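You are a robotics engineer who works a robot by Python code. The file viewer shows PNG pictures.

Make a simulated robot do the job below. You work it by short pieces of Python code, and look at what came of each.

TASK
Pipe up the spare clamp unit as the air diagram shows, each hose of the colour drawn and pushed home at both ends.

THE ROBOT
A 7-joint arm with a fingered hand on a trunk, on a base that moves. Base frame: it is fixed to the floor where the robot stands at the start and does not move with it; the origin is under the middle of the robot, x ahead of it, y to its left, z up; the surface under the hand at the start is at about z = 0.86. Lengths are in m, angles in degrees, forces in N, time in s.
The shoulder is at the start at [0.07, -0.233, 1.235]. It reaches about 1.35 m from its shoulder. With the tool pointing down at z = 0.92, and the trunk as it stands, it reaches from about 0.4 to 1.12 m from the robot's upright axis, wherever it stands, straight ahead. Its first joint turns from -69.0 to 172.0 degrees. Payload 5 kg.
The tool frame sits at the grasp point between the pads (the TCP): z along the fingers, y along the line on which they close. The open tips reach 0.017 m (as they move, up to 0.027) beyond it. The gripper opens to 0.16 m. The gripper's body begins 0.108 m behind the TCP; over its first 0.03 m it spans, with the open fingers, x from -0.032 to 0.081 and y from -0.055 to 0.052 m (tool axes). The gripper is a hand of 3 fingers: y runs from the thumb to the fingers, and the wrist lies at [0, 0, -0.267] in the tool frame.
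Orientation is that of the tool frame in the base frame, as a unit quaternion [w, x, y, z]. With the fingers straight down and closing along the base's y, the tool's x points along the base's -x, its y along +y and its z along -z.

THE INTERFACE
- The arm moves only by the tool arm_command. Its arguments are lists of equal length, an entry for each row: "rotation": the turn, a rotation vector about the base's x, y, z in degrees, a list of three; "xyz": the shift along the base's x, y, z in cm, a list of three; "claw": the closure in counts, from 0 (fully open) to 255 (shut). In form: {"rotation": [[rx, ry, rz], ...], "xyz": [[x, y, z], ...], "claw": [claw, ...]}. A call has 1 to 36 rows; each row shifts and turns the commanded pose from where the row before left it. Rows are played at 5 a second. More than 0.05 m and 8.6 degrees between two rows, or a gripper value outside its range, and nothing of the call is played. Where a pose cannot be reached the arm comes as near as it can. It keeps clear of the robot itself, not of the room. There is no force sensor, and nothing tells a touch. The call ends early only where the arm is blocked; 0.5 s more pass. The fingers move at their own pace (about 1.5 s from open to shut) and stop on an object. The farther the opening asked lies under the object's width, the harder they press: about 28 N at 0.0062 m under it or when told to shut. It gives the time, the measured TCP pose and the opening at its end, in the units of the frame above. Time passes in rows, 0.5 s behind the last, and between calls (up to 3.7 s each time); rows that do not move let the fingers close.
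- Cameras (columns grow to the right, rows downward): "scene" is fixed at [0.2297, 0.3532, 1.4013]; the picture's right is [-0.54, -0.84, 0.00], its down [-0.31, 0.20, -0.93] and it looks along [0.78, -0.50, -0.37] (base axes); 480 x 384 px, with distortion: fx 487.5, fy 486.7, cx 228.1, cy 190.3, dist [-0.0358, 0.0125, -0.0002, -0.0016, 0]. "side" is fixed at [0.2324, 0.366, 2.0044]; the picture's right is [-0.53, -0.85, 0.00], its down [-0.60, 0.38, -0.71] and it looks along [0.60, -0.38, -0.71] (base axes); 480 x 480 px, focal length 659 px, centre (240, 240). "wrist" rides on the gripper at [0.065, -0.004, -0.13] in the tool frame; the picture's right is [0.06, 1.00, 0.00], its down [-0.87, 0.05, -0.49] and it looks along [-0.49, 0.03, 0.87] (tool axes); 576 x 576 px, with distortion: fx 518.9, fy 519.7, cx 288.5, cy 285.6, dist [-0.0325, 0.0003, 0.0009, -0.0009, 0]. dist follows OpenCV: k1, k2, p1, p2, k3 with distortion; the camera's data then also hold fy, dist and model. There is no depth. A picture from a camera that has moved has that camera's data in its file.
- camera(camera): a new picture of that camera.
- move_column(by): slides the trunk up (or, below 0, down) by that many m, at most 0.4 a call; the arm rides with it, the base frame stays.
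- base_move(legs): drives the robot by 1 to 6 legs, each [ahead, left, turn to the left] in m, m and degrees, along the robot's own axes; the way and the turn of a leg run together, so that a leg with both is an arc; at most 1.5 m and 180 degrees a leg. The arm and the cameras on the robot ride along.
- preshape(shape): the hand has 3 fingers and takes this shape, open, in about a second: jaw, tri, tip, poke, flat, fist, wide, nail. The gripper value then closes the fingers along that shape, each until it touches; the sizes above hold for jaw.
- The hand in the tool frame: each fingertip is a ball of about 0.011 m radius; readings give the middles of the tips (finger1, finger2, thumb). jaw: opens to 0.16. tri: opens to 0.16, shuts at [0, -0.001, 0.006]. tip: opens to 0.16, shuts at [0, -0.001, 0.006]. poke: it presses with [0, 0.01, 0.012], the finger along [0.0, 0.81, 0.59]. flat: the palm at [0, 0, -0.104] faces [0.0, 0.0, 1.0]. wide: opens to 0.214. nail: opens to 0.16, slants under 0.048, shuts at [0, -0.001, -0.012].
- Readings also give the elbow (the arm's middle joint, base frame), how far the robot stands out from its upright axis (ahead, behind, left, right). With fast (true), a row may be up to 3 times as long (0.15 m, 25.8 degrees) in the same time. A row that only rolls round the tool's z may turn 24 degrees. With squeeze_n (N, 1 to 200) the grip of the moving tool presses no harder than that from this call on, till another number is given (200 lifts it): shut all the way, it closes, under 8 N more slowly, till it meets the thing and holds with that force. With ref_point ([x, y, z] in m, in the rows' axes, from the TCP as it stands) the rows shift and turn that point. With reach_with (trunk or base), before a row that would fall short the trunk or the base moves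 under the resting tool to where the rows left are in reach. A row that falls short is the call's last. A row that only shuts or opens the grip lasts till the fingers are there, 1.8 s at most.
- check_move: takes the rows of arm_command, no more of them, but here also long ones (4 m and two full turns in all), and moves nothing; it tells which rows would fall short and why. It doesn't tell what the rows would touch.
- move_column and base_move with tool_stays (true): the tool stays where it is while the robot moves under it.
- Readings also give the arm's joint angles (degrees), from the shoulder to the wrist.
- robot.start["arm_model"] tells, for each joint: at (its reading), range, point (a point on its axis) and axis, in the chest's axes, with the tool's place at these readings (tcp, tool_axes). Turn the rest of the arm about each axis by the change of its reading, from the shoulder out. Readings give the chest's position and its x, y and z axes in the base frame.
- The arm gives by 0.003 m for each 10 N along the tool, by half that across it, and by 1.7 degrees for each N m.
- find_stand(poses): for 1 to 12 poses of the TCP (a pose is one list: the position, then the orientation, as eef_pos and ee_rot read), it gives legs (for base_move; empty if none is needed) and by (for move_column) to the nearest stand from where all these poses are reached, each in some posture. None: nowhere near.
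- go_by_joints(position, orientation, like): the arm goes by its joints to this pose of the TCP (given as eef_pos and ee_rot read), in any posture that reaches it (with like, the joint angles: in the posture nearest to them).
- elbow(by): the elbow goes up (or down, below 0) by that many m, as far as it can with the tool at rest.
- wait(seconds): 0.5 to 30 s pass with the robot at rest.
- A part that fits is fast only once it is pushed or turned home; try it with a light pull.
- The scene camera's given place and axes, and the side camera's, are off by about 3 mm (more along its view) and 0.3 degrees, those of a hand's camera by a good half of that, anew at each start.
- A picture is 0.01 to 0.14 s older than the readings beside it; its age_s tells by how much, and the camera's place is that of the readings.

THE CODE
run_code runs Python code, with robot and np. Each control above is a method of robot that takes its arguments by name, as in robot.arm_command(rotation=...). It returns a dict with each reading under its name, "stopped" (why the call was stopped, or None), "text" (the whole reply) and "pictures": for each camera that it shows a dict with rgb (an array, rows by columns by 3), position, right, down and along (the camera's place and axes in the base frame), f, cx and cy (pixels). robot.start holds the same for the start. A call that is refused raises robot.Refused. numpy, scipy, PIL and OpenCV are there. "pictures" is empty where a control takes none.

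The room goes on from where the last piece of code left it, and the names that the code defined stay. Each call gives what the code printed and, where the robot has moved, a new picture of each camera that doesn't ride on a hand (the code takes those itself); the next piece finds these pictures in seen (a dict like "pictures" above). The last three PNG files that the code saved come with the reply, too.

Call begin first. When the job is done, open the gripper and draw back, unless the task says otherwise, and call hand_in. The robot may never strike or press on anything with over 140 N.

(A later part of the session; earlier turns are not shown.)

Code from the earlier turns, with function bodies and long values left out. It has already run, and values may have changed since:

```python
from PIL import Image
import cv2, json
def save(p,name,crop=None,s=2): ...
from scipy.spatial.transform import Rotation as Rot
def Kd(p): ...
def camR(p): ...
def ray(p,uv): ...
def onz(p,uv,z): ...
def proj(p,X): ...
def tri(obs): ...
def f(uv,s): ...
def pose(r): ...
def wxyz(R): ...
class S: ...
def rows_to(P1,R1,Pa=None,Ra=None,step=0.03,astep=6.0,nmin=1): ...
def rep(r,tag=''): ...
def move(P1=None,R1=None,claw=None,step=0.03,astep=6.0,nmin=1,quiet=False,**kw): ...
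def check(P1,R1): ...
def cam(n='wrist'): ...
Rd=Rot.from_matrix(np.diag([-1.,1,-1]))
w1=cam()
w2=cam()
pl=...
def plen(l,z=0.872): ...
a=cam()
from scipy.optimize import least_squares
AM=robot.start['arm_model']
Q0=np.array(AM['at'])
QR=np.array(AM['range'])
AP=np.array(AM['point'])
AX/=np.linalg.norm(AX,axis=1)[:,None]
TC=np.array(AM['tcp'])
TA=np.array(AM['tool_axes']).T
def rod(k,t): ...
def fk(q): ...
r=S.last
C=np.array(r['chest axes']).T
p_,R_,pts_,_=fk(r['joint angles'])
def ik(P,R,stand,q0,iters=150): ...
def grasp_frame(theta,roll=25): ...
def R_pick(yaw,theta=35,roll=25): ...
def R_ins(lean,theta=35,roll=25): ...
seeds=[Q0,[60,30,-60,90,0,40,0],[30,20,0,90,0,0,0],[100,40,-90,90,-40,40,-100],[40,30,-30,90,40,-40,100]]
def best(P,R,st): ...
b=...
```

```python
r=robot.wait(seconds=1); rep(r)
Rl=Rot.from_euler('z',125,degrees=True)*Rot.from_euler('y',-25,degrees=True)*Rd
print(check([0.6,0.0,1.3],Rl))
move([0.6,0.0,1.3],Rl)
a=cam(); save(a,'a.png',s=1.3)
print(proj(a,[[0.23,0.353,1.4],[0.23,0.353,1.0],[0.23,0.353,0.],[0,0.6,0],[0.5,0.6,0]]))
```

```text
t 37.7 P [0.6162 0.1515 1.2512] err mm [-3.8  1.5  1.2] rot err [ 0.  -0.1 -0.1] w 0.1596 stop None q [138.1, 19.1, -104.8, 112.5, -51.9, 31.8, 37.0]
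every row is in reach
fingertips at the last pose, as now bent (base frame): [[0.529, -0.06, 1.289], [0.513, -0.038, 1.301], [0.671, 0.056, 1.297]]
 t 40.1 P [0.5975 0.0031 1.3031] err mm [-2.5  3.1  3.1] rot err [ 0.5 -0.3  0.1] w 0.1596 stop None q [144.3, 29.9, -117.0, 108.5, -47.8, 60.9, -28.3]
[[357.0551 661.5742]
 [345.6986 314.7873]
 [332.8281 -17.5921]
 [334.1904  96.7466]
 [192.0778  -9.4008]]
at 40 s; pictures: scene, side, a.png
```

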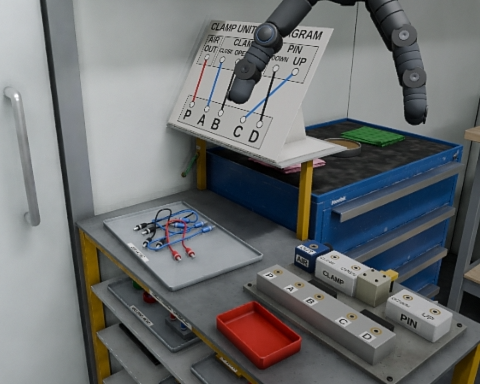

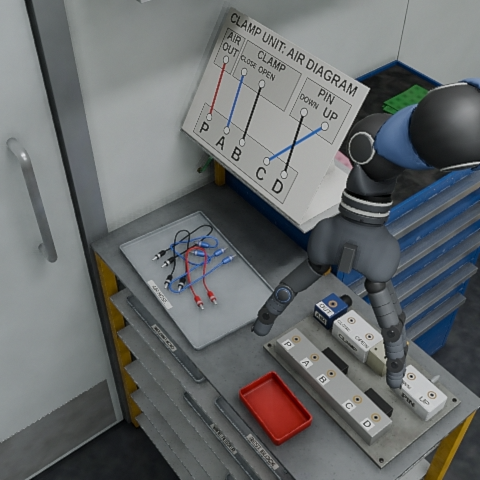

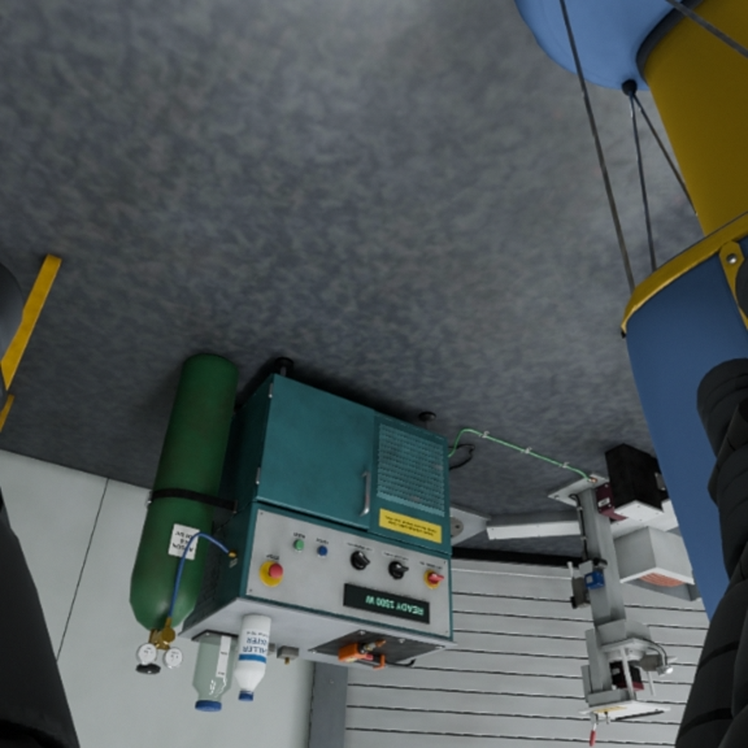

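```python
move([0.58,-0.15,1.25],Rot.from_euler('z',45,degrees=True)*Rd)
r=robot.base_move(legs=[[0,0.58,0],[0,0,-85],[0.08,0.88,0]])
print(r['text']); S.last=r; S.P,S.R=pose(r)
```

```text
t 43.2 P [ 0.5778 -0.1482  1.2523] err mm [-2.2  1.8  2.3] rot err [ 0.5 -0.   0. ] w 0.1596 stop None q [151.3, 33.2, -120.3, 120.4, -71.0, 46.0, 36.3]
time: 54.4
eef_pos: [0.7855, -0.0072, 1.2524]
ee_rot: [0.003, 0.339, 0.941, 0.002]
gripper_width: 0.1596
shape: jaw
fingertips: [[0.0147, 0.0908, 0.0074], [-0.0157, 0.0908, 0.0066], [0.0001, -0.0922, 0.0046]]
joint angles: [151.4, 33.1, -120.3, 120.3, -71.1, 46.0, 36.0]
elbow: [0.4015, 0.2151, 1.6535]
trunk travel left (down, up): [-0.625, 0.315]
robot x, y, heading: [0.8797, 0.5819, -84.7]
stands out: [0.661, 0.28, 0.28, 0.614]
chest position: [0.8774, 0.5773, 1.2357]
chest axes: [[0.0922, -0.9957, -0.0033], [0.9957, 0.0922, 0.004], [-0.0037, -0.0037, 1.0]]
at 54 s; pictures: scene, side
```

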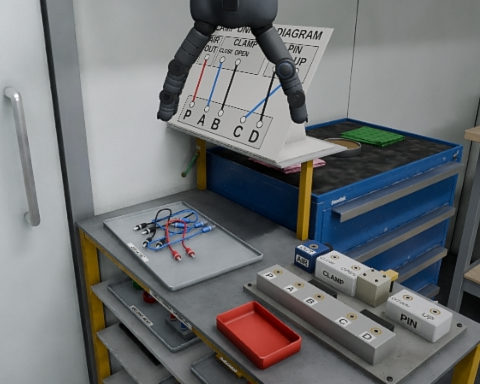

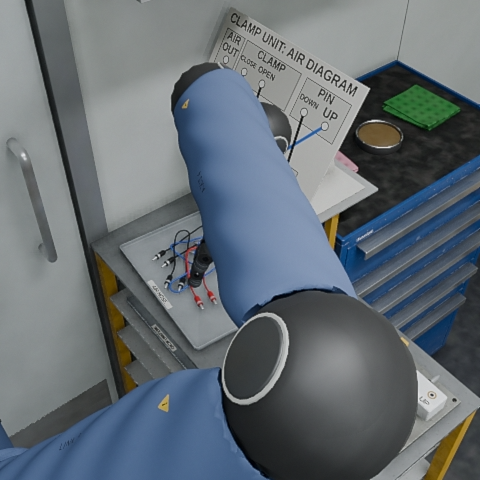

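```python
def Rz(a): return Rot.from_euler('z',a,degrees=True)
def Ry(a): return Rot.from_euler('y',a,degrees=True)
def Rx(a): return Rot.from_euler('x',a,degrees=True)
views=[]
def snap(P,R,**k):
    move(P,R,**k); r=robot.wait(seconds=0.5); S.last=r; c=cam(); c['P'],c['R']=pose(r); return c
for P,R in [([0.76,-0.2,1.06],Rz(-20)*Ry(20)*Rd),([0.66,-0.22,1.04],Rd),([0.78,-0.22,1.02],Rd),([0.80,-0.16,1.03],Rz(-70)*Rd),([0.66,-0.16,1.03],Rz(-70)*Rd)]:
    print(check(P,R)[:200])
    views.append(snap(P,R))
save(np.vstack([np.hstack([v['rgb'] for v in views[:3]]),np.hstack([v['rgb'] for v in views[2:]])]),'a.png',s=1)
```

```text
every row is in reach
fingertips at the last pose, as now bent (base frame): [[0.777, -0.109, 1.058], [0.803, -0.119, 1.048], [0.729, -0.287, 1.055]]
 t 57.7 P [ 0.763  -0.1999  1.061 ] err mm [3.  0.1 1. ] rot err [-0.2  0.   0.5] w 0.1596 stop None q [132.6, 12.0, -139.8, 95.9, -72.7, 39.5, -1.4]
every row is in reach
fingertips at the last pose, as now bent (base frame): [[0.647, -0.13, 1.033], [0.677, -0.13, 1.033], [0.662, -0.313, 1.036]]
 t 59.7 P [ 0.6618 -0.2218  1.0392] err mm [ 1.8 -1.8 -0.8] rot err [-0.2  0.2  0.6] w 0.1596 stop None q [130.3, 36.9, -132.0, 102.5, -68.4, 26.6, -26.2]
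every row is in reach
fingertips at the last pose, as now bent (base frame): [[0.767, -0.13, 1.013], [0.797, -0.13, 1.013], [0.782, -0.313, 1.016]]
 t 62.2 P [ 0.7823 -0.2225  1.0212] err mm [ 2.3 -2.5  1.2] rot err [-0.2  0.1  0.3] w 0.1596 stop None q [125.3, 28.4, -126.5, 100.8, -66.7, 26.2, -17.1]
every row is in reach
fingertips at the last pose, as now bent (base frame): [[0.882, -0.115, 1.023], [0.892, -0.143, 1.023], [0.715, -0.192, 1.026]]
 t 65.5 P [ 0.803  -0.1623  1.0288] err mm [ 3.  -2.3 -1.2] rot err [-0.1  0.3  0.2] w 0.1596 stop None q [122.4, 31.5, -116.7, 108.6, -73.4, 22.5, 59.0]
every row is in reach
fingertips at the last pose, as now bent (base frame): [[0.742, -0.115, 1.023], [0.753, -0.144, 1.023], [0.576, -0.193, 1.025]]
 t 67.5 P [ 0.6612 -0.1611  1.0299] err mm [ 1.2 -1.1 -0.1] rot err [-0.1  0.1  0.5] w 0.1596 stop None q [126.2, 43.5, -122.0, 110.9, -75.8, 21.2, 47.6]
at 68 s; pictures: scene, side, a.png
```

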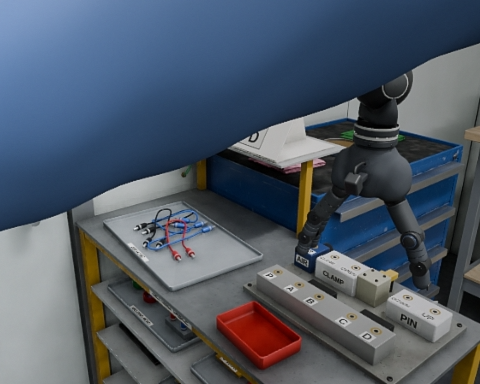

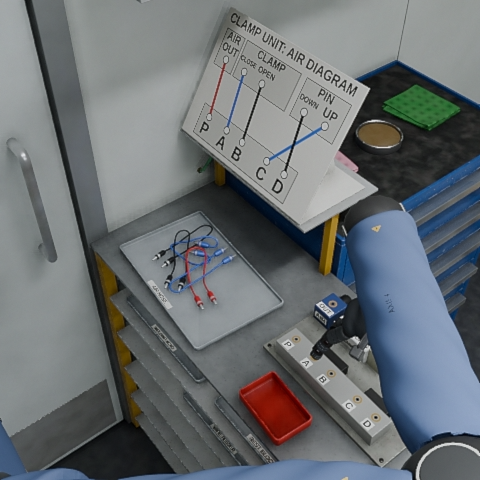

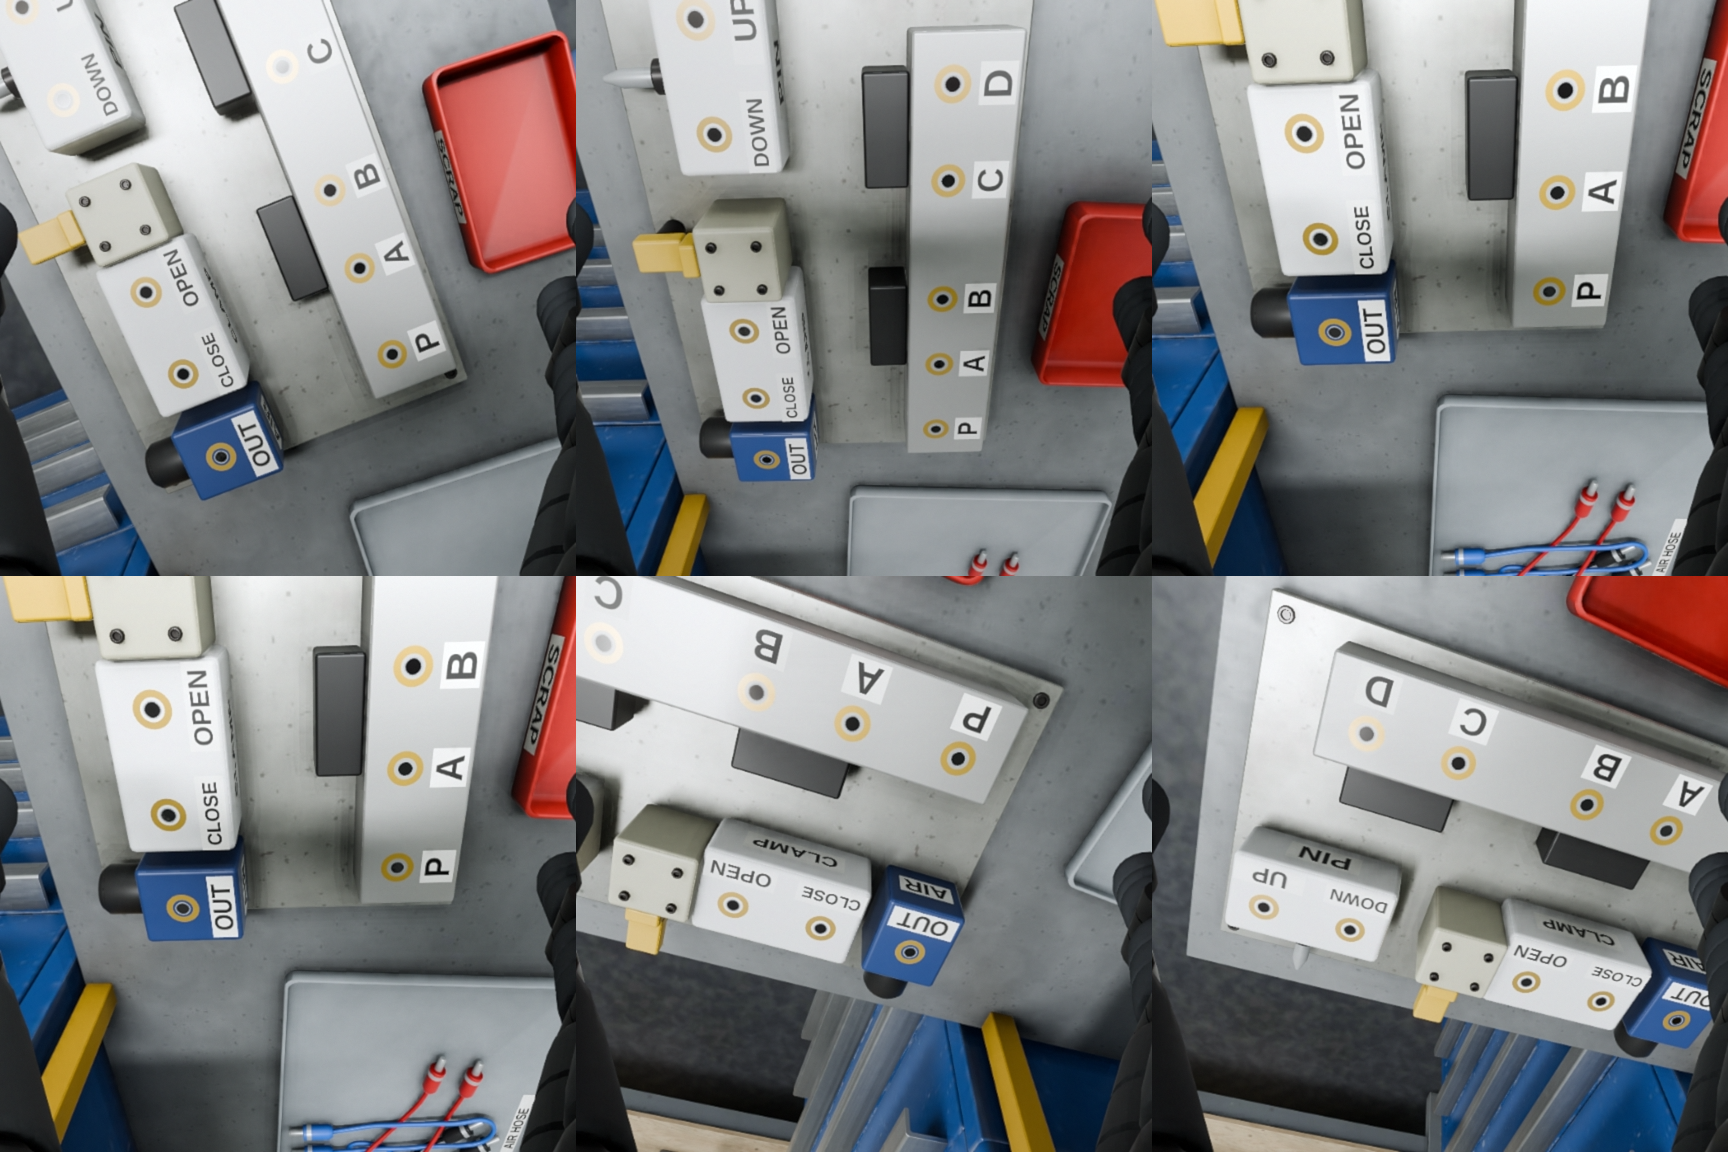

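```python
PORT={'P':[0.8522,-0.1598,0.9093],'A':[0.7963,-0.1653,0.9096],'B':[0.7493,-0.1701,0.9081],'C':[0.6773,-0.1768,0.9091],'D':[0.6296,-0.1816,0.9088],'OUT':[0.8806,-0.2754,0.9178],'CLOSE':[0.8254,-0.2807,0.9175],'OPEN':[0.775,-0.2855,0.9175],'DOWN':[0.6605,-0.2966,0.9111],'UP':[0.6084,-0.3015,0.9112]}
PORT={k:np.array(v) for k,v in PORT.items()}
def find_hole(c,X,win=16):
    uv=proj(c,X); d=np.linalg.norm(np.array(X)-c['position']); rad=0.0033*c['f']/d
    g=cv2.cvtColor(np.asarray(c['rgb']).astype(np.uint8),cv2.COLOR_RGB2GRAY).astype(np.float32)
    if not(10<uv[0]<566 and 10<uv[1]<566): return None
    dog=cv2.GaussianBlur(g,(0,0),rad*0.55)-cv2.GaussianBlur(g,(0,0),rad*1.1)
    x0,y0=int(uv[0]),int(uv[1]); xa,ya=max(0,x0-win),max(0,y0-win)
    sub=dog[ya:y0+win+1,xa:x0+win+1]; j,i=np.unravel_index(sub.argmin(),sub.shape); x,y=xa+i,ya+j
    if sub.min()>-12: return None
    yy,xx=np.mgrid[0:576,0:576]
    for it in range(3):
        m=(xx-x)**2+(yy-y)**2<(rad*1.3)**2
        lo,hi=np.percentile(g[m],10),np.percentile(g[m],92)
        w=np.clip((hi-g[m])/(hi-lo+1e-6)-0.3,0,0.5)
        x,y=(w*xx[m]).sum()/w.sum(),(w*yy[m]).sum()/w.sum()
    return np.array([x,y])
obs=[]
for i,v in enumerate(views):
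    print('cam in tool',v['R'].inv().apply(v['position']-v['P']),(v['R'].inv()*Rot.from_matrix(camR(v))).as_rotvec(degrees=True))
    for k in PORT:
        uv=find_hole(v,PORT[k])
        if uv is not None: obs.append((i,k,uv))
for k in PORT:
    print(k,*tri([(views[i],uv) for i,kk,uv in obs if kk==k]))
```

```text
cam in tool [ 0.0652 -0.0056 -0.1295] [-23.6635 -22.1294  84.3578]
cam in tool [ 0.0656 -0.0063 -0.1296] [-23.6726 -22.1158  84.4237]
cam in tool [ 0.0676 -0.0055 -0.1298] [-23.5872 -22.1286  84.3895]
cam in tool [ 0.064  -0.0052 -0.1321] [-23.8097 -22.1466  84.3545]
cam in tool [ 0.0632 -0.004  -0.131 ] [-23.4991 -22.2098  84.3803]
P [ 0.8517 -0.1605  0.9078] [[-1.4, -0.2], [-0.5, 0.4], [-0.1, 2.0], [-0.8, -2.9]]
A [ 0.7961 -0.166   0.9082] [[-1.5, -0.2], [-0.6, 0.9], [-0.2, 2.4], [-1.1, -2.9], [-0.5, -0.5]]
B [ 0.7485 -0.1707  0.9081] [[-1.7, -0.2], [-0.7, 1.0], [-0.2, 2.7], [-1.3, -3.1], [-0.5, -0.5]]
C [ 0.6771 -0.1781  0.9081] [[-1.5, 1.2], [-0.5, -2.3], [-0.6, 0.1]]
D [ 0.6293 -0.1823  0.9086] [[-0.4, 1.0], [-0.8, -0.7]]
OUT [ 0.881  -0.2757  0.9163] [[-1.3, 0.1], [-0.4, 1.0], [0.1, 2.2], [-0.9, -2.2], [-0.5, -0.8]]
CLOSE [ 0.8254 -0.2812  0.9163] [[-1.5, 0.0], [-0.4, 1.1], [-0.0, 2.4], [-1.0, -2.3], [-0.4, -0.8]]
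OPEN [ 0.7738 -0.2862  0.9163] [[-1.7, -0.0], [-0.5, 1.3], [-0.1, 2.6], [-1.2, -2.4], [-0.3, -0.8]]
DOWN [ 0.6604 -0.2968  0.9114] [[-0.3, 1.2], [-0.7, -0.7]]
UP [ 0.6091 -0.3016  0.9118] [[-0.3, 1.1], [-0.7, -0.5]]
at 68 s; pictures: none, as the robot has not moved
```

```python
cmd=[([0.76,-0.2,1.06],Rz(-20)*Ry(20)*Rd),([0.66,-0.22,1.04],Rd),([0.78,-0.22,1.02],Rd),([0.80,-0.16,1.03],Rz(-70)*Rd),([0.66,-0.16,1.03],Rz(-70)*Rd)]
for v,(P,R) in zip(views,cmd): v['Pc']=np.array(P);v['Rc']=R
MP=np.array([0.065,-0.0045,-0.130]); MR=Rot.from_rotvec([-23.65,-22.14,84.38],degrees=True)
def mkcam(v,P,R,mp=None,mr=None):
    mp=MP if mp is None else mp; mr=MR if mr is None else mr
    M=(R*mr).as_matrix(); c=dict(v); c.update(position=P+R.apply(mp),right=M[:,0],down=M[:,1],along=M[:,2]); return c
names=list(PORT)
def res(x,mode):
    mp=MP+x[:3]; mr=Rot.from_rotvec(x[3:6])*MR; X=x[6:36].reshape(10,3); out=[]
    cs=[]
    for v in views:
        if mode=='cmd': P,R=v['Pc']+[0.002,-0.0015,0],Rot.from_rotvec(x[36:39])*v['Rc']
        elif mode=='read': P,R=v['P'],v['R']
        else: P,R=(v['P']+v['position']-v['R'].apply(MP))/2,v['R']
        cs.append(mkcam(v,P,R,mp,mr))
    for i,k,uv in obs: out+=list(proj(cs[i],X[names.index(k)])-uv)
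    return np.r_[out,x[:3]/0.002,x[3:6]/0.003,x[36:39]/0.01]
for mode in ['cmd','read','avg']:
    s=least_squares(res,np.r_[np.zeros(6),np.array(list(PORT.values())).ravel(),0,0,0],args=(mode,))
    print(mode,np.sqrt((s.fun[:-9]**2).mean()),s.x[:3]*1000,np.degrees(s.x[3:6]),np.degrees(s.x[36:]))
    print(s.x[6:36].reshape(10,3))
```

```text
cmd 0.4921237050735314 [-0.3393  0.0624 -2.6068] [-0.1157  0.0353 -0.3329] [1.487  0.1013 0.3647]
[[ 0.8516 -0.1548  0.9138]
 [ 0.7968 -0.1604  0.913 ]
 [ 0.7497 -0.1652  0.9124]
 [ 0.6787 -0.1727  0.9117]
 [ 0.6313 -0.1775  0.9114]
 [ 0.8815 -0.269   0.9179]
 [ 0.8266 -0.2748  0.9175]
 [ 0.7755 -0.2802  0.9169]
 [ 0.6634 -0.2926  0.9089]
 [ 0.6118 -0.2982  0.9082]]
read 0.4389833756363027 [ 1.6609  0.888  -1.0288] [ 0.0777 -0.0367  0.2187] [0. 0. 0.]
[[ 0.8524 -0.1587  0.9076]
 [ 0.7967 -0.164   0.9072]
 [ 0.7489 -0.1685  0.9068]
 [ 0.6767 -0.1753  0.9071]
 [ 0.6287 -0.1797  0.9071]
 [ 0.8818 -0.2747  0.9154]
 [ 0.826  -0.2801  0.9152]
 [ 0.7741 -0.2851  0.9149]
 [ 0.6599 -0.2957  0.9093]
 [ 0.6079 -0.3006  0.9093]]
avg 0.3030097193939292 [0.5109 0.1135 0.2764] [ 0.0925 -0.0238  0.1827] [0. 0. 0.]
[[ 0.8516 -0.1604  0.9075]
 [ 0.7961 -0.1657  0.9074]
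 [ 0.7486 -0.1703  0.9071]
 [ 0.6767 -0.1771  0.9077]
 [ 0.6291 -0.1816  0.9071]
 [ 0.8807 -0.2757  0.9157]
 [ 0.8252 -0.2811  0.9156]
 [ 0.7736 -0.2861  0.9154]
 [ 0.6601 -0.2968  0.9098]
 [ 0.6085 -0.3017  0.9099]]
at 68 s; pictures: none, as the robot has not moved
```

```python
PORT={k:s.x[6:36].reshape(10,3)[i] for i,k in enumerate(names)}
MP=MP+s.x[:3]; MR=Rot.from_rotvec(s.x[3:6])*MR
OFF=np.array([0.002,-0.0015,0.0]); ROFF=Rot.from_rotvec([-0.16,0.14,0.4],degrees=True)
S.P=S.P+OFF; S.R=ROFF*S.R
MP0=np.array([0.065,-0.0045,-0.130])
def look(wait=0.5):
    r=robot.wait(seconds=wait) if wait else S.last
    S.last=r; c=cam(); P,R=pose(r)
    Pm=(P+c['position']-R.apply(MP0)+S.P)/3
    Rm=Rot.concatenate([R,S.R,Rot.from_matrix(camR(c))*MR.inv()]).mean()
    c=mkcam(c,Pm,Rm); c.update(P=Pm,R=Rm,Pc=S.P.copy(),Rc=S.R,tips=np.array(r['fingertips']),w=r['gripper_width']); return c
def snap(P,R,**k):
    move(P,R,**k); return look()
def crop(c,X,half=80,s=5,name=None,marks=(),grid=True):
    uv=proj(c,X) if len(X)==3 else np.array(X)
    H,W=c['rgb'].shape[:2]
    x0=int(np.clip(uv[0]-half,0,W-2*half));y0=int(np.clip(uv[1]-half,0,H-2*half))
    im=np.asarray(c['rgb']).astype(np.uint8)[y0:y0+2*half,x0:x0+2*half]
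    im=cv2.resize(im,None,fx=s,fy=s,interpolation=cv2.INTER_CUBIC)
    T=lambda u:(int(round((u[0]-x0+.5)*s-.5)),int(round((u[1]-y0+.5)*s-.5)))
    if grid:
        for x in range((x0//20+1)*20,x0+2*half,20):
            a=T((x,y0))[0]; cv2.line(im,(a,0),(a,8),(255,255,0),1); cv2.putText(im,str(x),(a-14,22),0,0.42,(255,255,0),1)
        for y in range((y0//20+1)*20,y0+2*half,20):
            a=T((x0,y))[1]; cv2.line(im,(0,a),(8,a),(255,255,0),1); cv2.putText(im,str(y),(10,a+4),0,0.42,(255,255,0),1)
    for m in marks:
        m=np.array(m,float)
        if m.ndim==1: cv2.drawMarker(im,T(proj(c,m) if len(m)==3 else m),(0,255,0),cv2.MARKER_CROSS,9,1)
        else: cv2.polylines(im,[np.array([T(u) for u in proj(c,m)],np.int32)],False,(0,255,0),1,cv2.LINE_AA)
    if name: Image.fromarray(im).save(name)
    crop.o=(x0,y0,s)
    return im
move([0.85,-0.1,1.05],Rz(-30)*Rd,claw=215)
v1=snap([1.07,-0.06,0.97],Rz(-60)*Rd)
v2=snap([1.03,-0.055,0.93],Rd)
X=[1.065,-0.07,0.871]
a=crop(v1,X,120,4);print(crop.o);b=crop(v2,X,120,4);print(crop.o)
save(np.hstack([a,b]),'a.png',s=1)
```

```text
t 69.8 P [ 0.8499 -0.1004  1.0506] err mm [-0.1 -0.4  0.6] rot err [ 0.1  0.3 -0.4] w 0.0603 stop None q [125.9, 28.4, -115.9, 114.9, -70.4, 24.9, 29.2]
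 t 72.1 P [ 1.0708 -0.0617  0.9714] err mm [ 0.8 -1.7  1.4] rot err [ 0.2 -0.3 -0.1] w 0.025 stop None q [115.0, 8.1, -108.6, 105.7, -68.9, 19.8, 72.8]
 t 75.0 P [ 1.0312 -0.0553  0.9304] err mm [ 1.2 -0.3  0.4] rot err [-0.1 -0.1  0. ] w 0.025 stop None q [117.6, 9.4, -116.9, 110.6, -60.3, 17.8, 14.8]
(147, 50, 4)
(129, 148, 4)
at 76 s; pictures: scene, side, a.png
```

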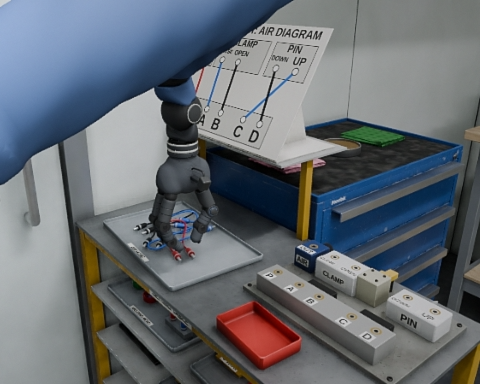

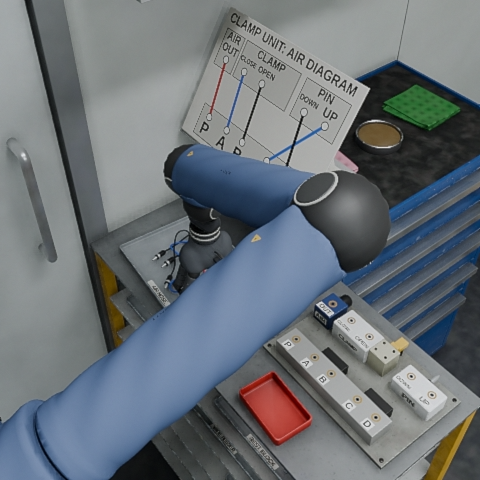

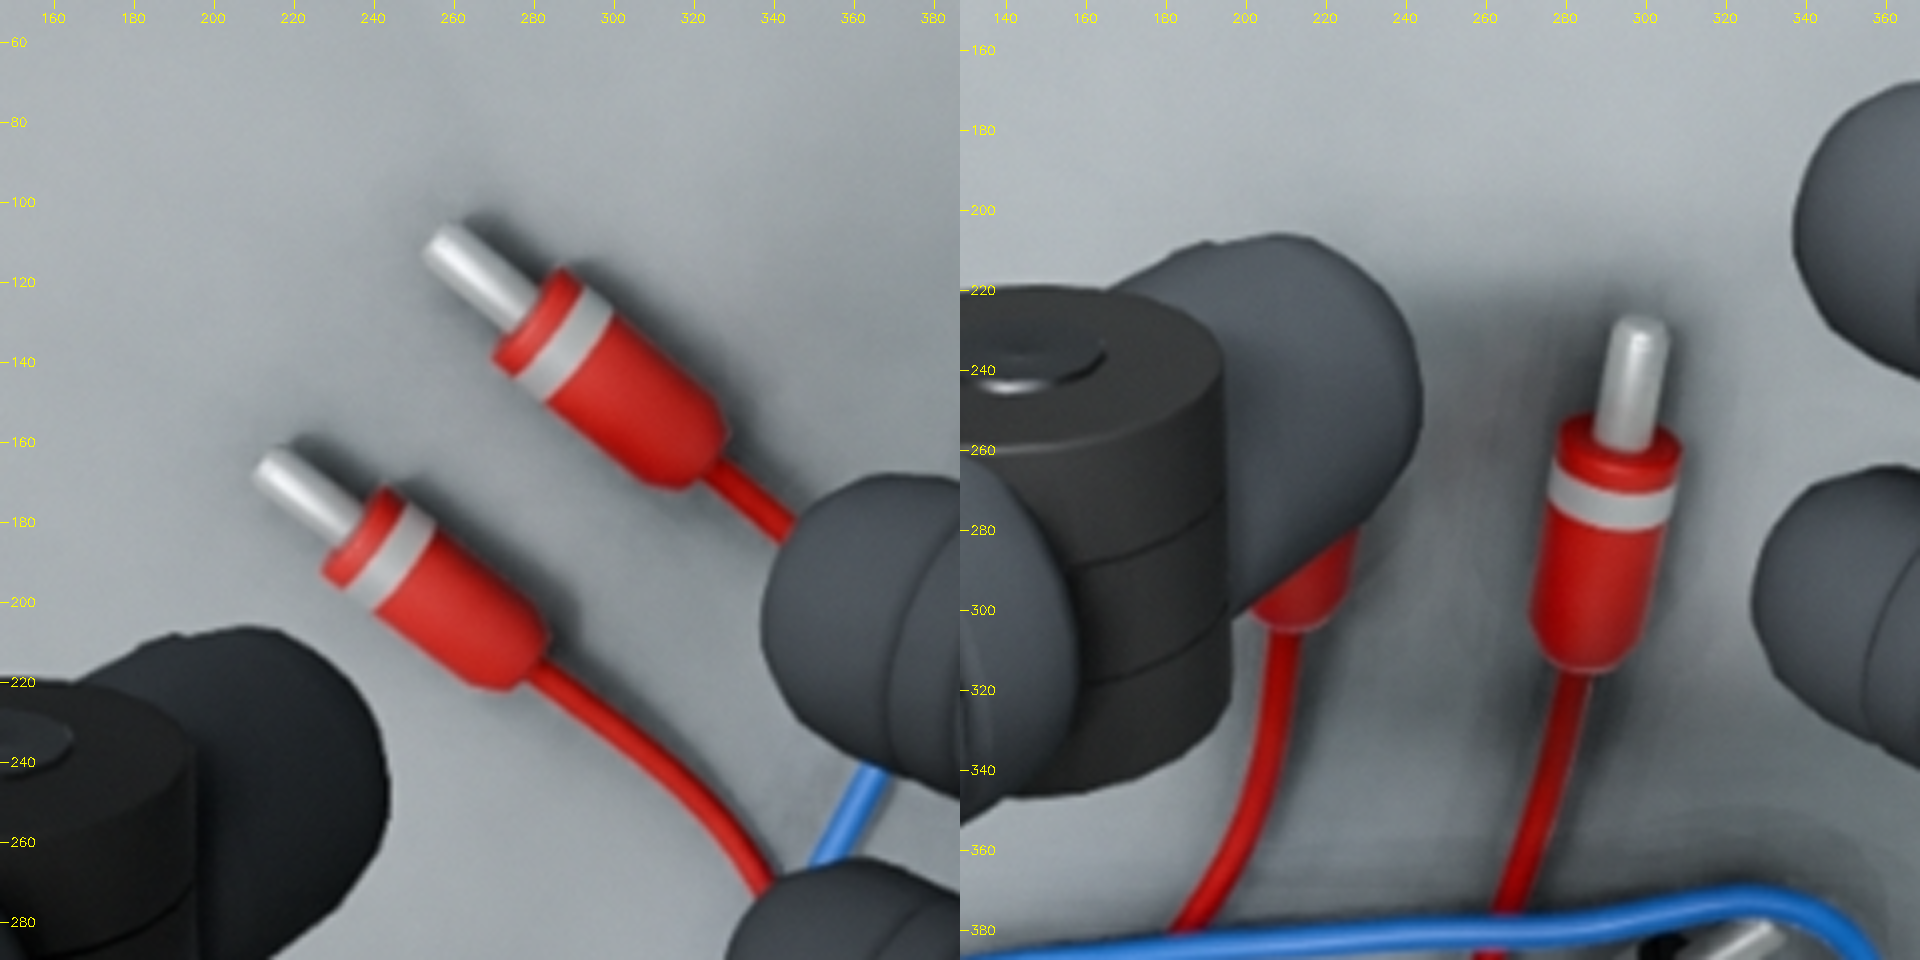

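```python
def unit(v): v=np.array(v,float); return v/np.linalg.norm(v)
DIM=dict(rb=0.0066,rs=0.003,ls=0.013,s1=0.003,s2=0.007,sc=0.0225,lb=0.027,re=0.0045)
def plug_edges(c,X,a,D=None,smax=1,stem=True):
    """returns 3D points, 3D tangents, labels.  X shoulder centre, a stem direction"""
    D=D or DIM; o=c['position']; w=o-X; wa=w@a; wp=w-wa*a; dp=np.linalg.norm(wp); e1=wp/dp; e2=np.cross(a,e1)
    P=[];T=[];L=[]
    def sil(r,ss,l):
        ca=r/dp; sa=np.sqrt(1-ca*ca)
        for sg in(1,-1):
            for s_ in ss: P.append(X-s_*a+r*(ca*e1+sg*sa*e2));T.append(a);L.append(l)
    def arc(r,s_,angs,l):
        for t in np.radians(angs): P.append(X-s_*a+r*(np.cos(t)*e1+np.sin(t)*e2));T.append(-np.sin(t)*e1+np.cos(t)*e2);L.append(l)
    sil(D['rb'],np.r_[0.0015,np.linspace(0.009,min(0.021,smax),8)],'b')
    arc(D['rb'],D['s1'],np.linspace(-65,65,9),'r1'); arc(D['rb'],D['s2'],np.linspace(-65,65,9),'r2')
    if stem:
        sil(D['rs'],-np.linspace(0.005,0.011,6),'s')
        arc(D['rs'],-D['ls'],np.linspace(-40,40,3)+(180 if wa>D['ls'] else 0),'t')
    if wa>0: arc(D['rb'],0,[120,135,225,240],'sh')
    else: arc(D['rb'],0,[-60,-45,45,60],'sh')
    if smax>0.026: arc(D['re'],D['lb'],np.array([-50,50])+(0 if wa>-D['lb'] else 180),'e')
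    return np.array(P),np.array(T),L
def outline(c,X,a):
    D=DIM;o=c['position']; w=o-X; e1=unit(w-(w@a)*a); e2=np.cross(a,e1)
    prof=[(-D['ls'],D['rs']),(0,D['rs']),(0,D['rb']),(D['sc'],D['rb']),(D['lb'],D['re'])]
    L=[np.array([X-s_*a+sg*r*e2 for s_,r in prof]) for sg in(1,-1)]
    t=np.linspace(-np.pi/2,np.pi/2,13)[:,None]
    for s_,r in [(-D['ls'],D['rs']),(D['s1'],D['rb']),(D['s2'],D['rb']),(D['lb'],D['re'])]: L.append(X-s_*a+r*(np.cos(t)*e1+np.sin(t)*e2))
    return L
from scipy.ndimage import map_coordinates
def edge_search(c,P,T,k):
    if 'fl' not in c: c['fl']=cv2.GaussianBlur(np.asarray(c['rgb']).astype(np.float32),(0,0),0.6)
    uv=proj(c,P); t=proj(c,P+T*1e-4)-uv; t/=np.linalg.norm(t,axis=1)[:,None]; n=np.c_[-t[:,1],t[:,0]]
    ds=np.arange(-k,k+.01,0.25); G=0
    def samp(off):
        q=uv[:,None]+n[:,None]*(ds[None,:,None]+off)
        return np.stack([map_coordinates(c['fl'][...,ch],[q[...,1],q[...,0]],order=1,mode='nearest') for ch in range(3)],-1)
    G=np.linalg.norm(samp(0.75)-samp(-0.75),axis=-1)
    j=(G*np.exp(-0.5*(ds/(k*1.2))**2)).argmax(1); g=G[np.arange(len(j)),j]
    w=np.clip(g/40,0,1)*((j>0)&(j<len(ds)-1))
    return uv+n*ds[j][:,None],n,w
def fitplug(cs,X,a,prior=None,ks=(6,4,2.5,2),dims=False,hide=None,**kw):
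    X=np.array(X,float);a=unit(a); keys=['rb','rs','ls','s1','s2','lb'] if dims else []; D=dict(DIM)
    for k in ks:
        b1=unit(np.cross(a,[0.3,0.5,0.8]));b2=np.cross(a,b1); tg=[]
        for c in cs:
            P,T,L=plug_edges(c,X,a,D,**kw); q,n,w=edge_search(c,P,T,k)
            if hide is not None: w=w*hide(c,P)
            tg.append((q,n,w))
        def un(x):
            D2=dict(D)
            for i,kk in enumerate(keys): D2[kk]=D[kk]+x[5+i]*1e-3
            return X+x[:3]*1e-3,unit(a+0.05*(x[3]*b1+x[4]*b2)),D2
        def rs(x):
            X2,a2,D2=un(x); out=[]
            for c,(q,n,w) in zip(cs,tg):
                P,_,_=plug_edges(c,X2,a2,D2,**kw); out.append(((proj(c,P)-q)*n).sum(1)*w)
            if prior: out.append(np.atleast_1d(prior(X2,a2)))
            out.append(x*0.02)
            return np.concatenate(out)
        so=least_squares(rs,np.zeros(5+len(keys)),loss='soft_l1',f_scale=0.4,diff_step=None)
        X,a,D=un(so.x)
    fitplug.err=np.median(np.abs(so.fun)); fitplug.D=D
    return X,a
def uc(xy,o): return np.array([(xy[0]+.5)/o[2]-.5+o[0],(xy[1]+.5)/o[2]-.5+o[1]])
tip,e=tri([(v1,uc((438,236),(147,50,4))),(v2,uc((1641-960,325),(129,148,4)))]);print(tip,e)
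bk,e=tri([(v1,uc((708,465),(147,50,4))),(v2,uc((1578-960,660),(129,148,4)))]);print(bk,e,np.linalg.norm(tip-bk))
a=unit(tip-bk);X=tip-a*0.013
X,a=fitplug([v1,v2],X,a,dims=True);print(X,a,fitplug.err,fitplug.D)
save(np.hstack([crop(v,X,70,6,marks=outline(v,X,a)) for v in (v1,v2)]),'a.png',s=1)
```

```text
[ 1.0469 -0.0505  0.8689] [[-0.0, 1.3], [1.2, -0.7]]
[ 1.0853 -0.0547  0.871 ] [[-0.1, 1.3], [1.2, -0.7]] 0.038732322650577355
[ 1.0593 -0.052   0.8701] [-0.9944  0.1053  0.0115] 0.44613685730428465 {'rb': np.float64(0.0061748485236135875), 'rs': np.float64(0.0028815327800100067), 'ls': np.float64(0.012547568832942703), 's1': np.float64(0.0026468940781018756), 's2': np.float64(0.006908641889551678), 'sc': 0.0225, 'lb': np.float64(0.025080341804997183), 're': 0.0045}
at 76 s; pictures: a.png
```

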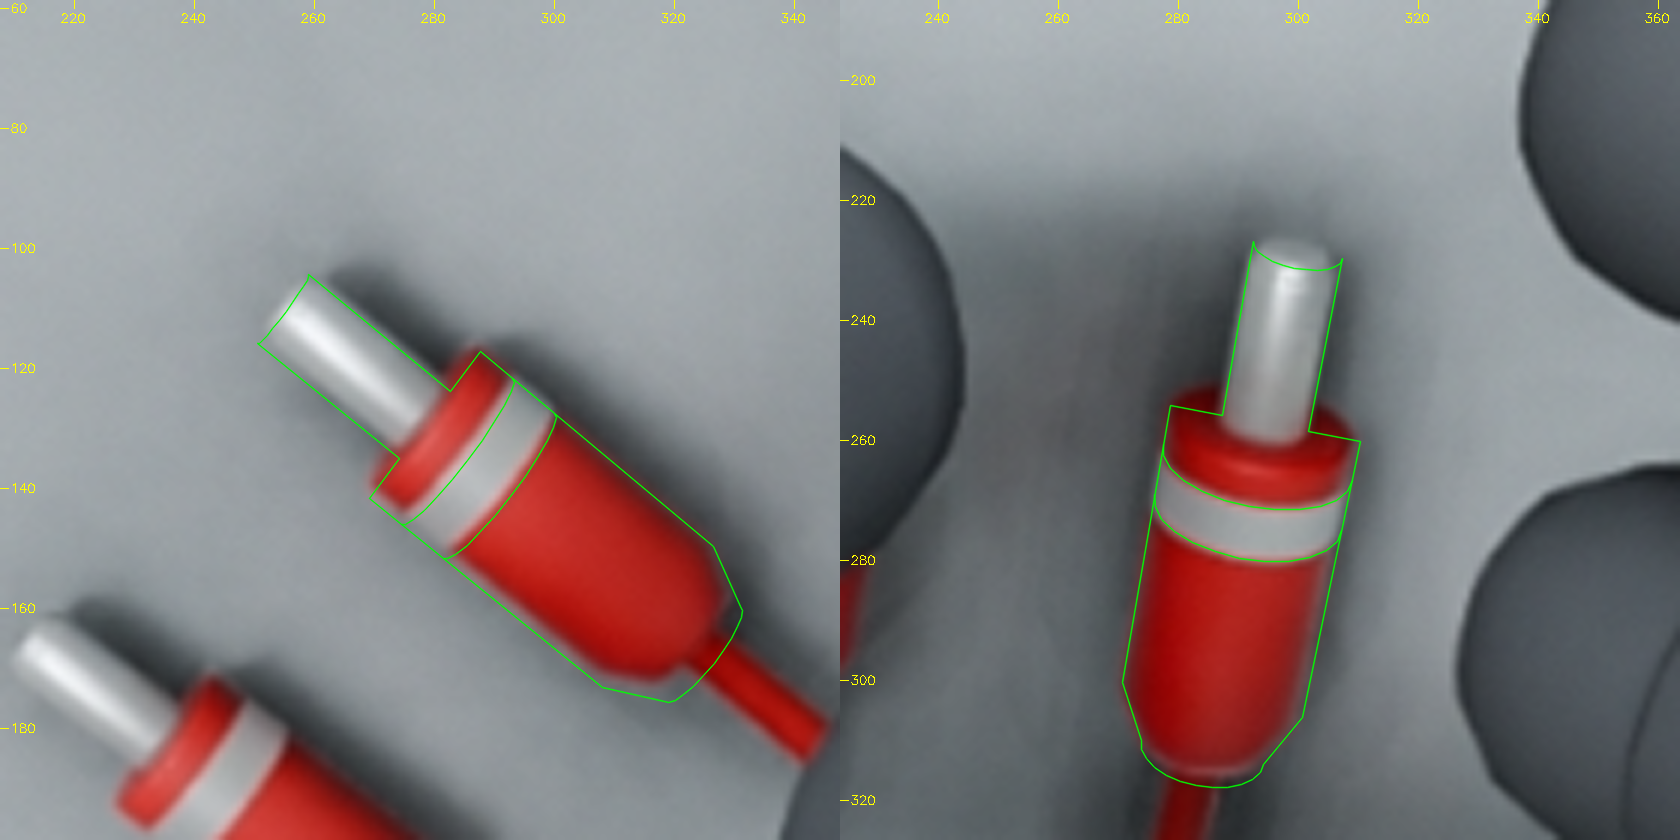

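```python
DIM.update(rb=0.00625,rs=0.003,ls=0.0126,s1=0.0027,s2=0.0069,sc=0.021,lb=0.0257,re=0.004)
X2,a2=fitplug([v2],X,a,prior=lambda X,a:[(X[2]-0.870)*3000,a[2]*100],dims=True);print(X2,a2,fitplug.err,fitplug.D)
G=X2-0.013*a2; yaw=np.degrees(np.arctan2(-a2[1],-a2[0]));print(G,yaw)
move([G[0],G[1],0.91],Rz(yaw)*Rd,claw=222)
c1=snap([G[0],G[1],0.884],Rz(yaw)*Rd,step=0.01); print(c1['tips'])
c2=snap([G[0],G[1],0.881],Rz(yaw)*Rd); print(c2['tips'])
r=move(claw=255,squeeze_n=10); c3=look(); print(c3['tips'],c3['w'])
save(np.hstack([crop(v,(288,260),130,2.4) for v in (c1,c2,c3)]),'a.png',s=1)
```

```text
[ 1.0593 -0.0522  0.87  ] [-0.9938  0.1108 -0.0005] 0.0177623166943136 {'rb': np.float64(0.005976977955326436), 'rs': np.float64(0.002933642769444281), 'ls': np.float64(0.011899158476335532), 's1': np.float64(0.0031854051162365305), 's2': np.float64(0.0075364606775395245), 'sc': 0.021, 'lb': np.float64(0.026120785518449385), 're': 0.004}
[ 1.0722 -0.0537  0.87  ] -6.359685397543398
 t 76.4 P [ 1.0739 -0.0528  0.9104] err mm [1.7 0.9 0.4] rot err [0.  0.5 0.1] w 0.0199 stop None q [114.8, 5.2, -115.7, 106.8, -61.4, 17.0, 21.9]
 t 77.5 P [ 1.074  -0.0528  0.8865] err mm [1.8 0.9 2.5] rot err [ 0.   0.2 -0.2] w 0.02 stop None q [113.3, 4.8, -116.9, 106.6, -60.3, 15.2, 22.1]
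[[ 0.0147  0.0206  0.0059]
 [-0.0152  0.02    0.0064]
 [ 0.0006 -0.02    0.0038]]
 t 79.0 P [ 1.0746 -0.0532  0.8836] err mm [2.4 0.5 2.6] rot err [-0.1  0.2 -0.3] w 0.0204 stop None q [113.1, 4.7, -117.0, 106.6, -60.2, 14.9, 22.2]
[[ 0.0147  0.0206  0.0059]
 [-0.0152  0.02    0.0064]
 [-0.0003 -0.0239  0.0048]]
 t 80.2 P [ 1.0736 -0.0545  0.8839] err mm [ 1.4 -0.8  2.9] rot err [ 0.   0.2 -0.3] w 0.0073 stop None q [113.0, 4.8, -117.0, 106.5, -60.2, 15.0, 22.1]
[[ 0.015   0.0117  0.0054]
 [-0.0152  0.0101  0.0054]
 [-0.0007 -0.0148  0.0046]] 0.0046
at 81 s; pictures: scene, side, a.png
```

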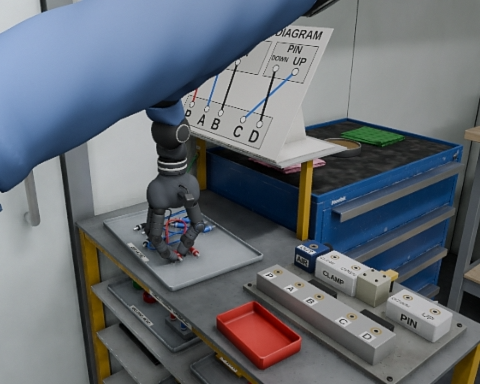

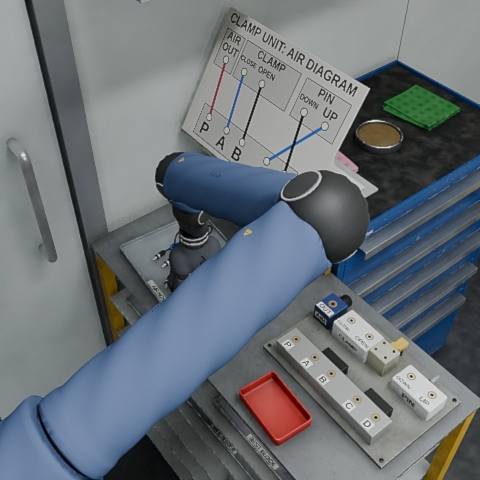

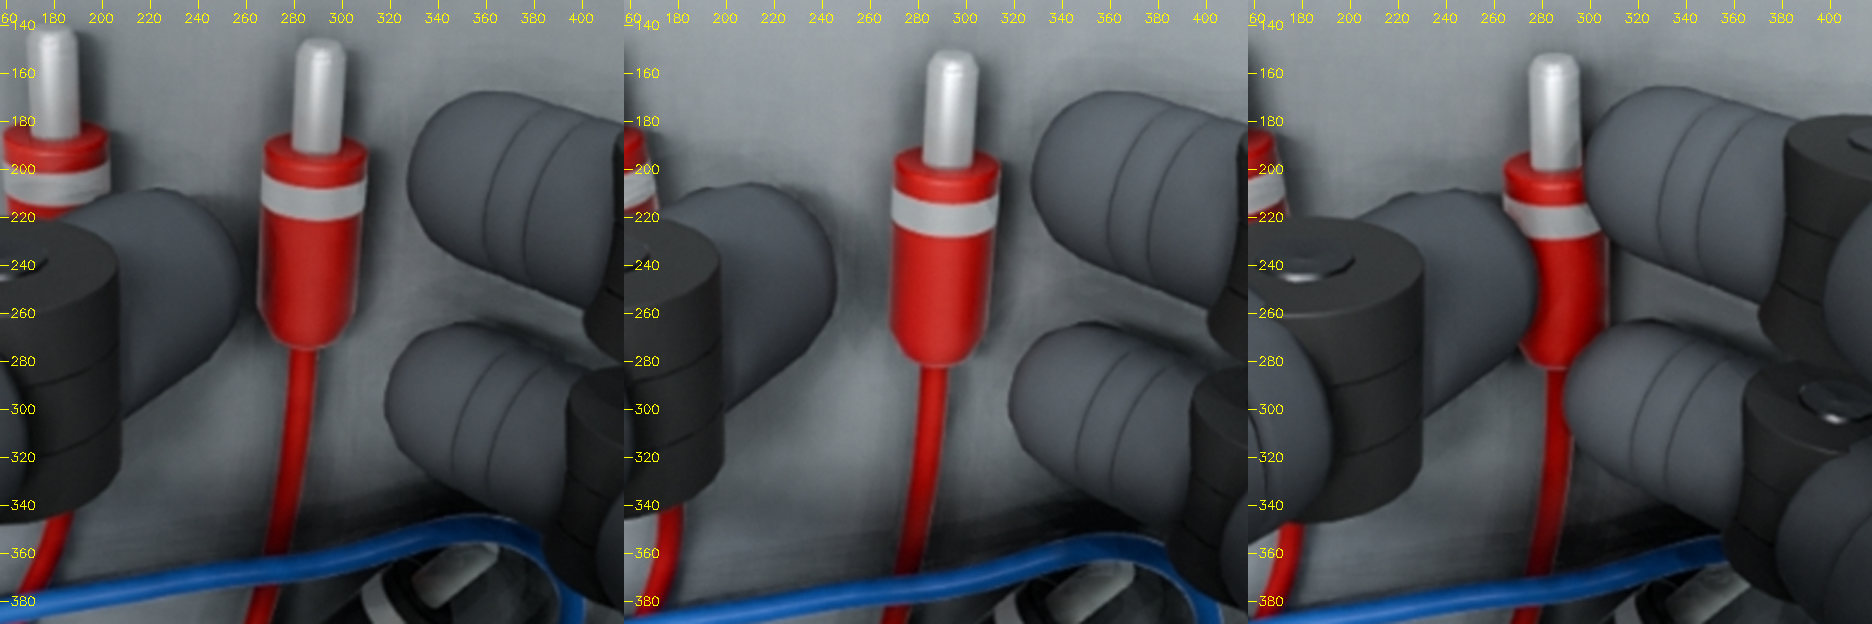

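```python
DIM.update(rb=0.0060,rs=0.00293,ls=0.012,s1=0.0032,s2=0.0075,sc=0.021,lb=0.0261,re=0.004)
def tool(c,X,a=None):
    x=c['R'].inv().apply(X-c['P']); return x if a is None else (x,c['R'].inv().apply(a))
def hide_f(c,P):
    T=c['P']+c['R'].apply(c['tips']); o=c['position']; d=P-o; L=np.linalg.norm(d,axis=1); d=d/L[:,None]; w=np.ones(len(P))
    for t in T:
        s_=d@(t-o); dist=np.linalg.norm(o+d*s_[:,None]-t,axis=1); w*=~((dist<0.0122)&(s_<L+0.006))
    return w
for c in (c1,c2,c3):
    Xc,ac=fitplug([c],X2,a2,ks=(10,6,4,2.5,2),hide=hide_f); print(Xc,ac,fitplug.err,*tool(c,Xc,ac),c['P'])
    c['fit']=(Xc,ac)
save(np.hstack([crop(v,(288,240),110,2.8,marks=outline(v,*v['fit'])+list(v['P']+v['R'].apply(v['tips']))) for v in (c1,c2,c3)]),'a.png',s=1)
```

```text
[ 1.0581 -0.0526  0.8701] [-0.9918  0.1276 -0.0007] 0.2490959854157022 [ 0.0152 -0.0015  0.016 ] [0.9999 0.016  0.0028] [ 1.0734 -0.0528  0.8862]
[ 1.059  -0.0527  0.8684] [-0.9937  0.1116 -0.0062] 0.034345197816156074 [ 0.0139 -0.0004  0.0143] [ 1.     -0.0005  0.0086] [ 1.073  -0.0539  0.8826]
[ 1.0581 -0.054   0.8706] [-0.9998  0.0189  0.0003] 0.020026116603667782 [ 0.0145 -0.0021  0.0119] [ 0.9956 -0.0933  0.0024] [ 1.0728 -0.0535  0.8825]
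at 81 s; pictures: a.png
```

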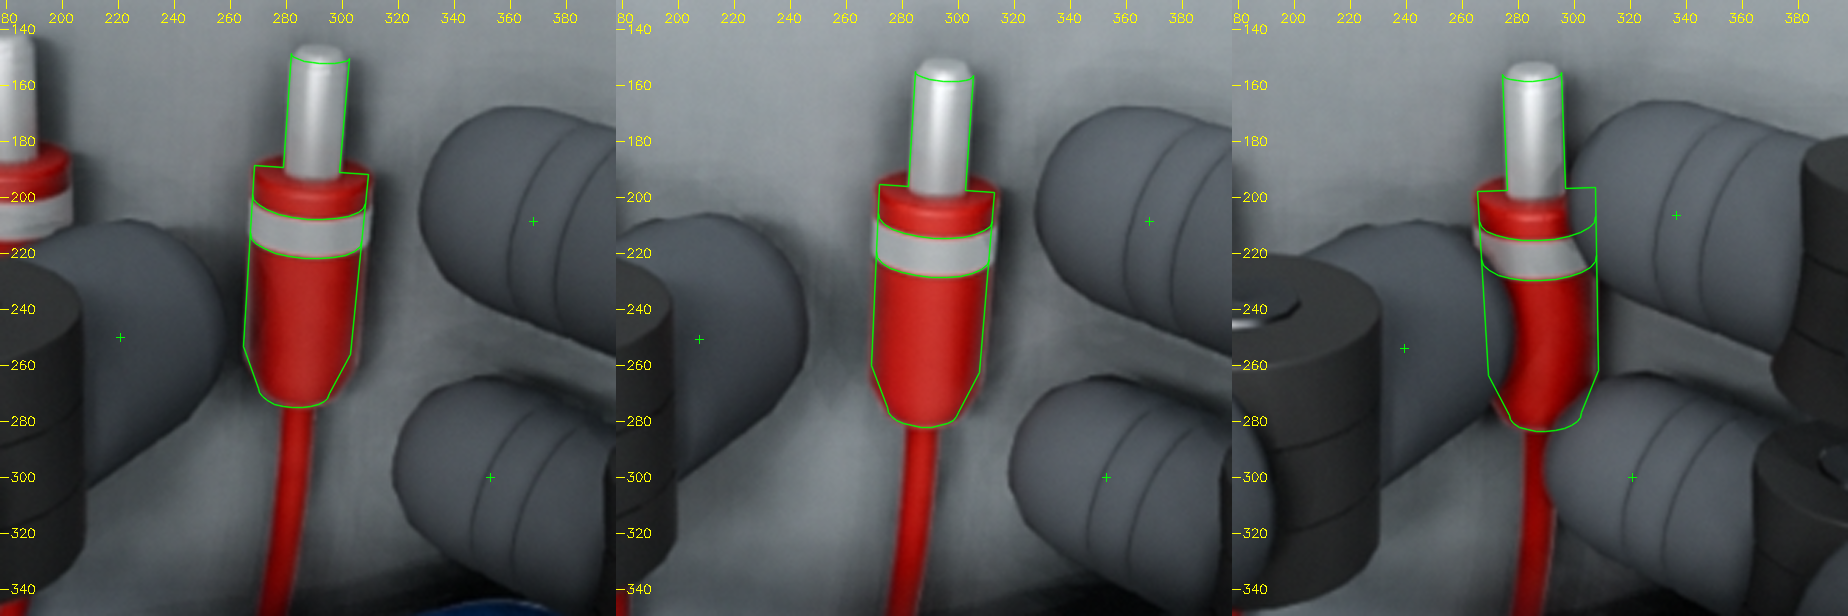

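```python
move(claw=225); move(S.P+[0,0,-0.0025]); c1=look(); print(c1['tips'])
move(claw=255,squeeze_n=12); c2=look(); print(c2['tips'],c2['w'])
move(S.P+[-0.01,0,0.012],step=0.005); c3=look(); print(c3['tips'],c3['w'])
def fit_in_hand(c,x,a,**k):
    Xc,ac=fitplug([c],c['P']+c['R'].apply(x),c['R'].apply(a),ks=k.pop('ks',(10,6,4,2.5,2)),hide=hide_f,**k); c['fit']=(Xc,ac); x,a=tool(c,Xc,ac); c['ft']=(x,a)
    print('plug world',Xc,ac,'tool',x,a,'err',round(fitplug.err,2)); return x,a
for c in (c1,c2,c3): fit_in_hand(c,[0.014,-0.001,0.011],[1,-0.05,0])
def show(cs,half=110,s=2.8,ctr=(288,240),name='a.png',extra=()):
    save(np.hstack([crop(v,ctr,half,s,marks=(outline(v,*v['fit']) if 'fit' in v else [])+list(extra)) for v in cs]),name,s=1)
show((c1,c2,c3))
```

```text
t 82.3 P [ 1.074  -0.0527  0.8819] err mm [1.8 1.  0.9] rot err [ 0.1  0.2 -0.3] w 0.0217 stop None q [113.0, 4.7, -117.0, 106.5, -60.2, 15.0, 22.1]
 t 83.0 P [ 1.0738 -0.0528  0.8815] err mm [1.6 0.9 3. ] rot err [ 0.   0.2 -0.3] w 0.0176 stop None q [112.9, 4.8, -117.1, 106.5, -60.2, 14.9, 22.1]
[[ 0.0151  0.0214  0.0055]
 [-0.0147  0.0196  0.0052]
 [ 0.0001 -0.0196  0.0038]]
 t 84.2 P [ 1.074  -0.0518  0.883 ] err mm [1.8 1.9 4.5] rot err [ 0.2  0.2 -0.2] w 0.0088 stop None q [112.9, 4.7, -117.0, 106.4, -60.3, 15.3, 22.0]
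[[ 0.015   0.0174  0.0069]
 [-0.015   0.0125  0.005 ]
 [ 0.0006 -0.0138  0.0056]] 0.0056
 t 86.1 P [ 1.0634 -0.0537  0.8906] err mm [ 1.2 -0.   0.1] rot err [-0.1  0.2 -0.2] w 0.0008 stop None q [113.6, 6.0, -116.8, 107.6, -60.6, 15.2, 21.9]
[[ 0.0152  0.0079  0.0049]
 [-0.0152  0.0073  0.0061]
 [-0.0001 -0.0057  0.0043]] 0.0
plug world [ 1.0584 -0.0532  0.8702] [-0.9972  0.0717 -0.0193] tool [ 0.0147 -0.0015  0.0106] [ 0.999  -0.0407  0.0209] err 0.26
plug world [ 1.0665 -0.0511  0.8561] [-0.9553 -0.1042 -0.2766] tool [0.0065 0.0001 0.0262] [ 0.9365 -0.212   0.2795] err 0.07
plug world [ 1.0515 -0.0536  0.8712] [-0.9751  0.1907 -0.1131] tool [ 0.0109 -0.0012  0.0198] [0.99   0.0798 0.1161] err 0.0
at 87 s; pictures: scene, side, a.png
```

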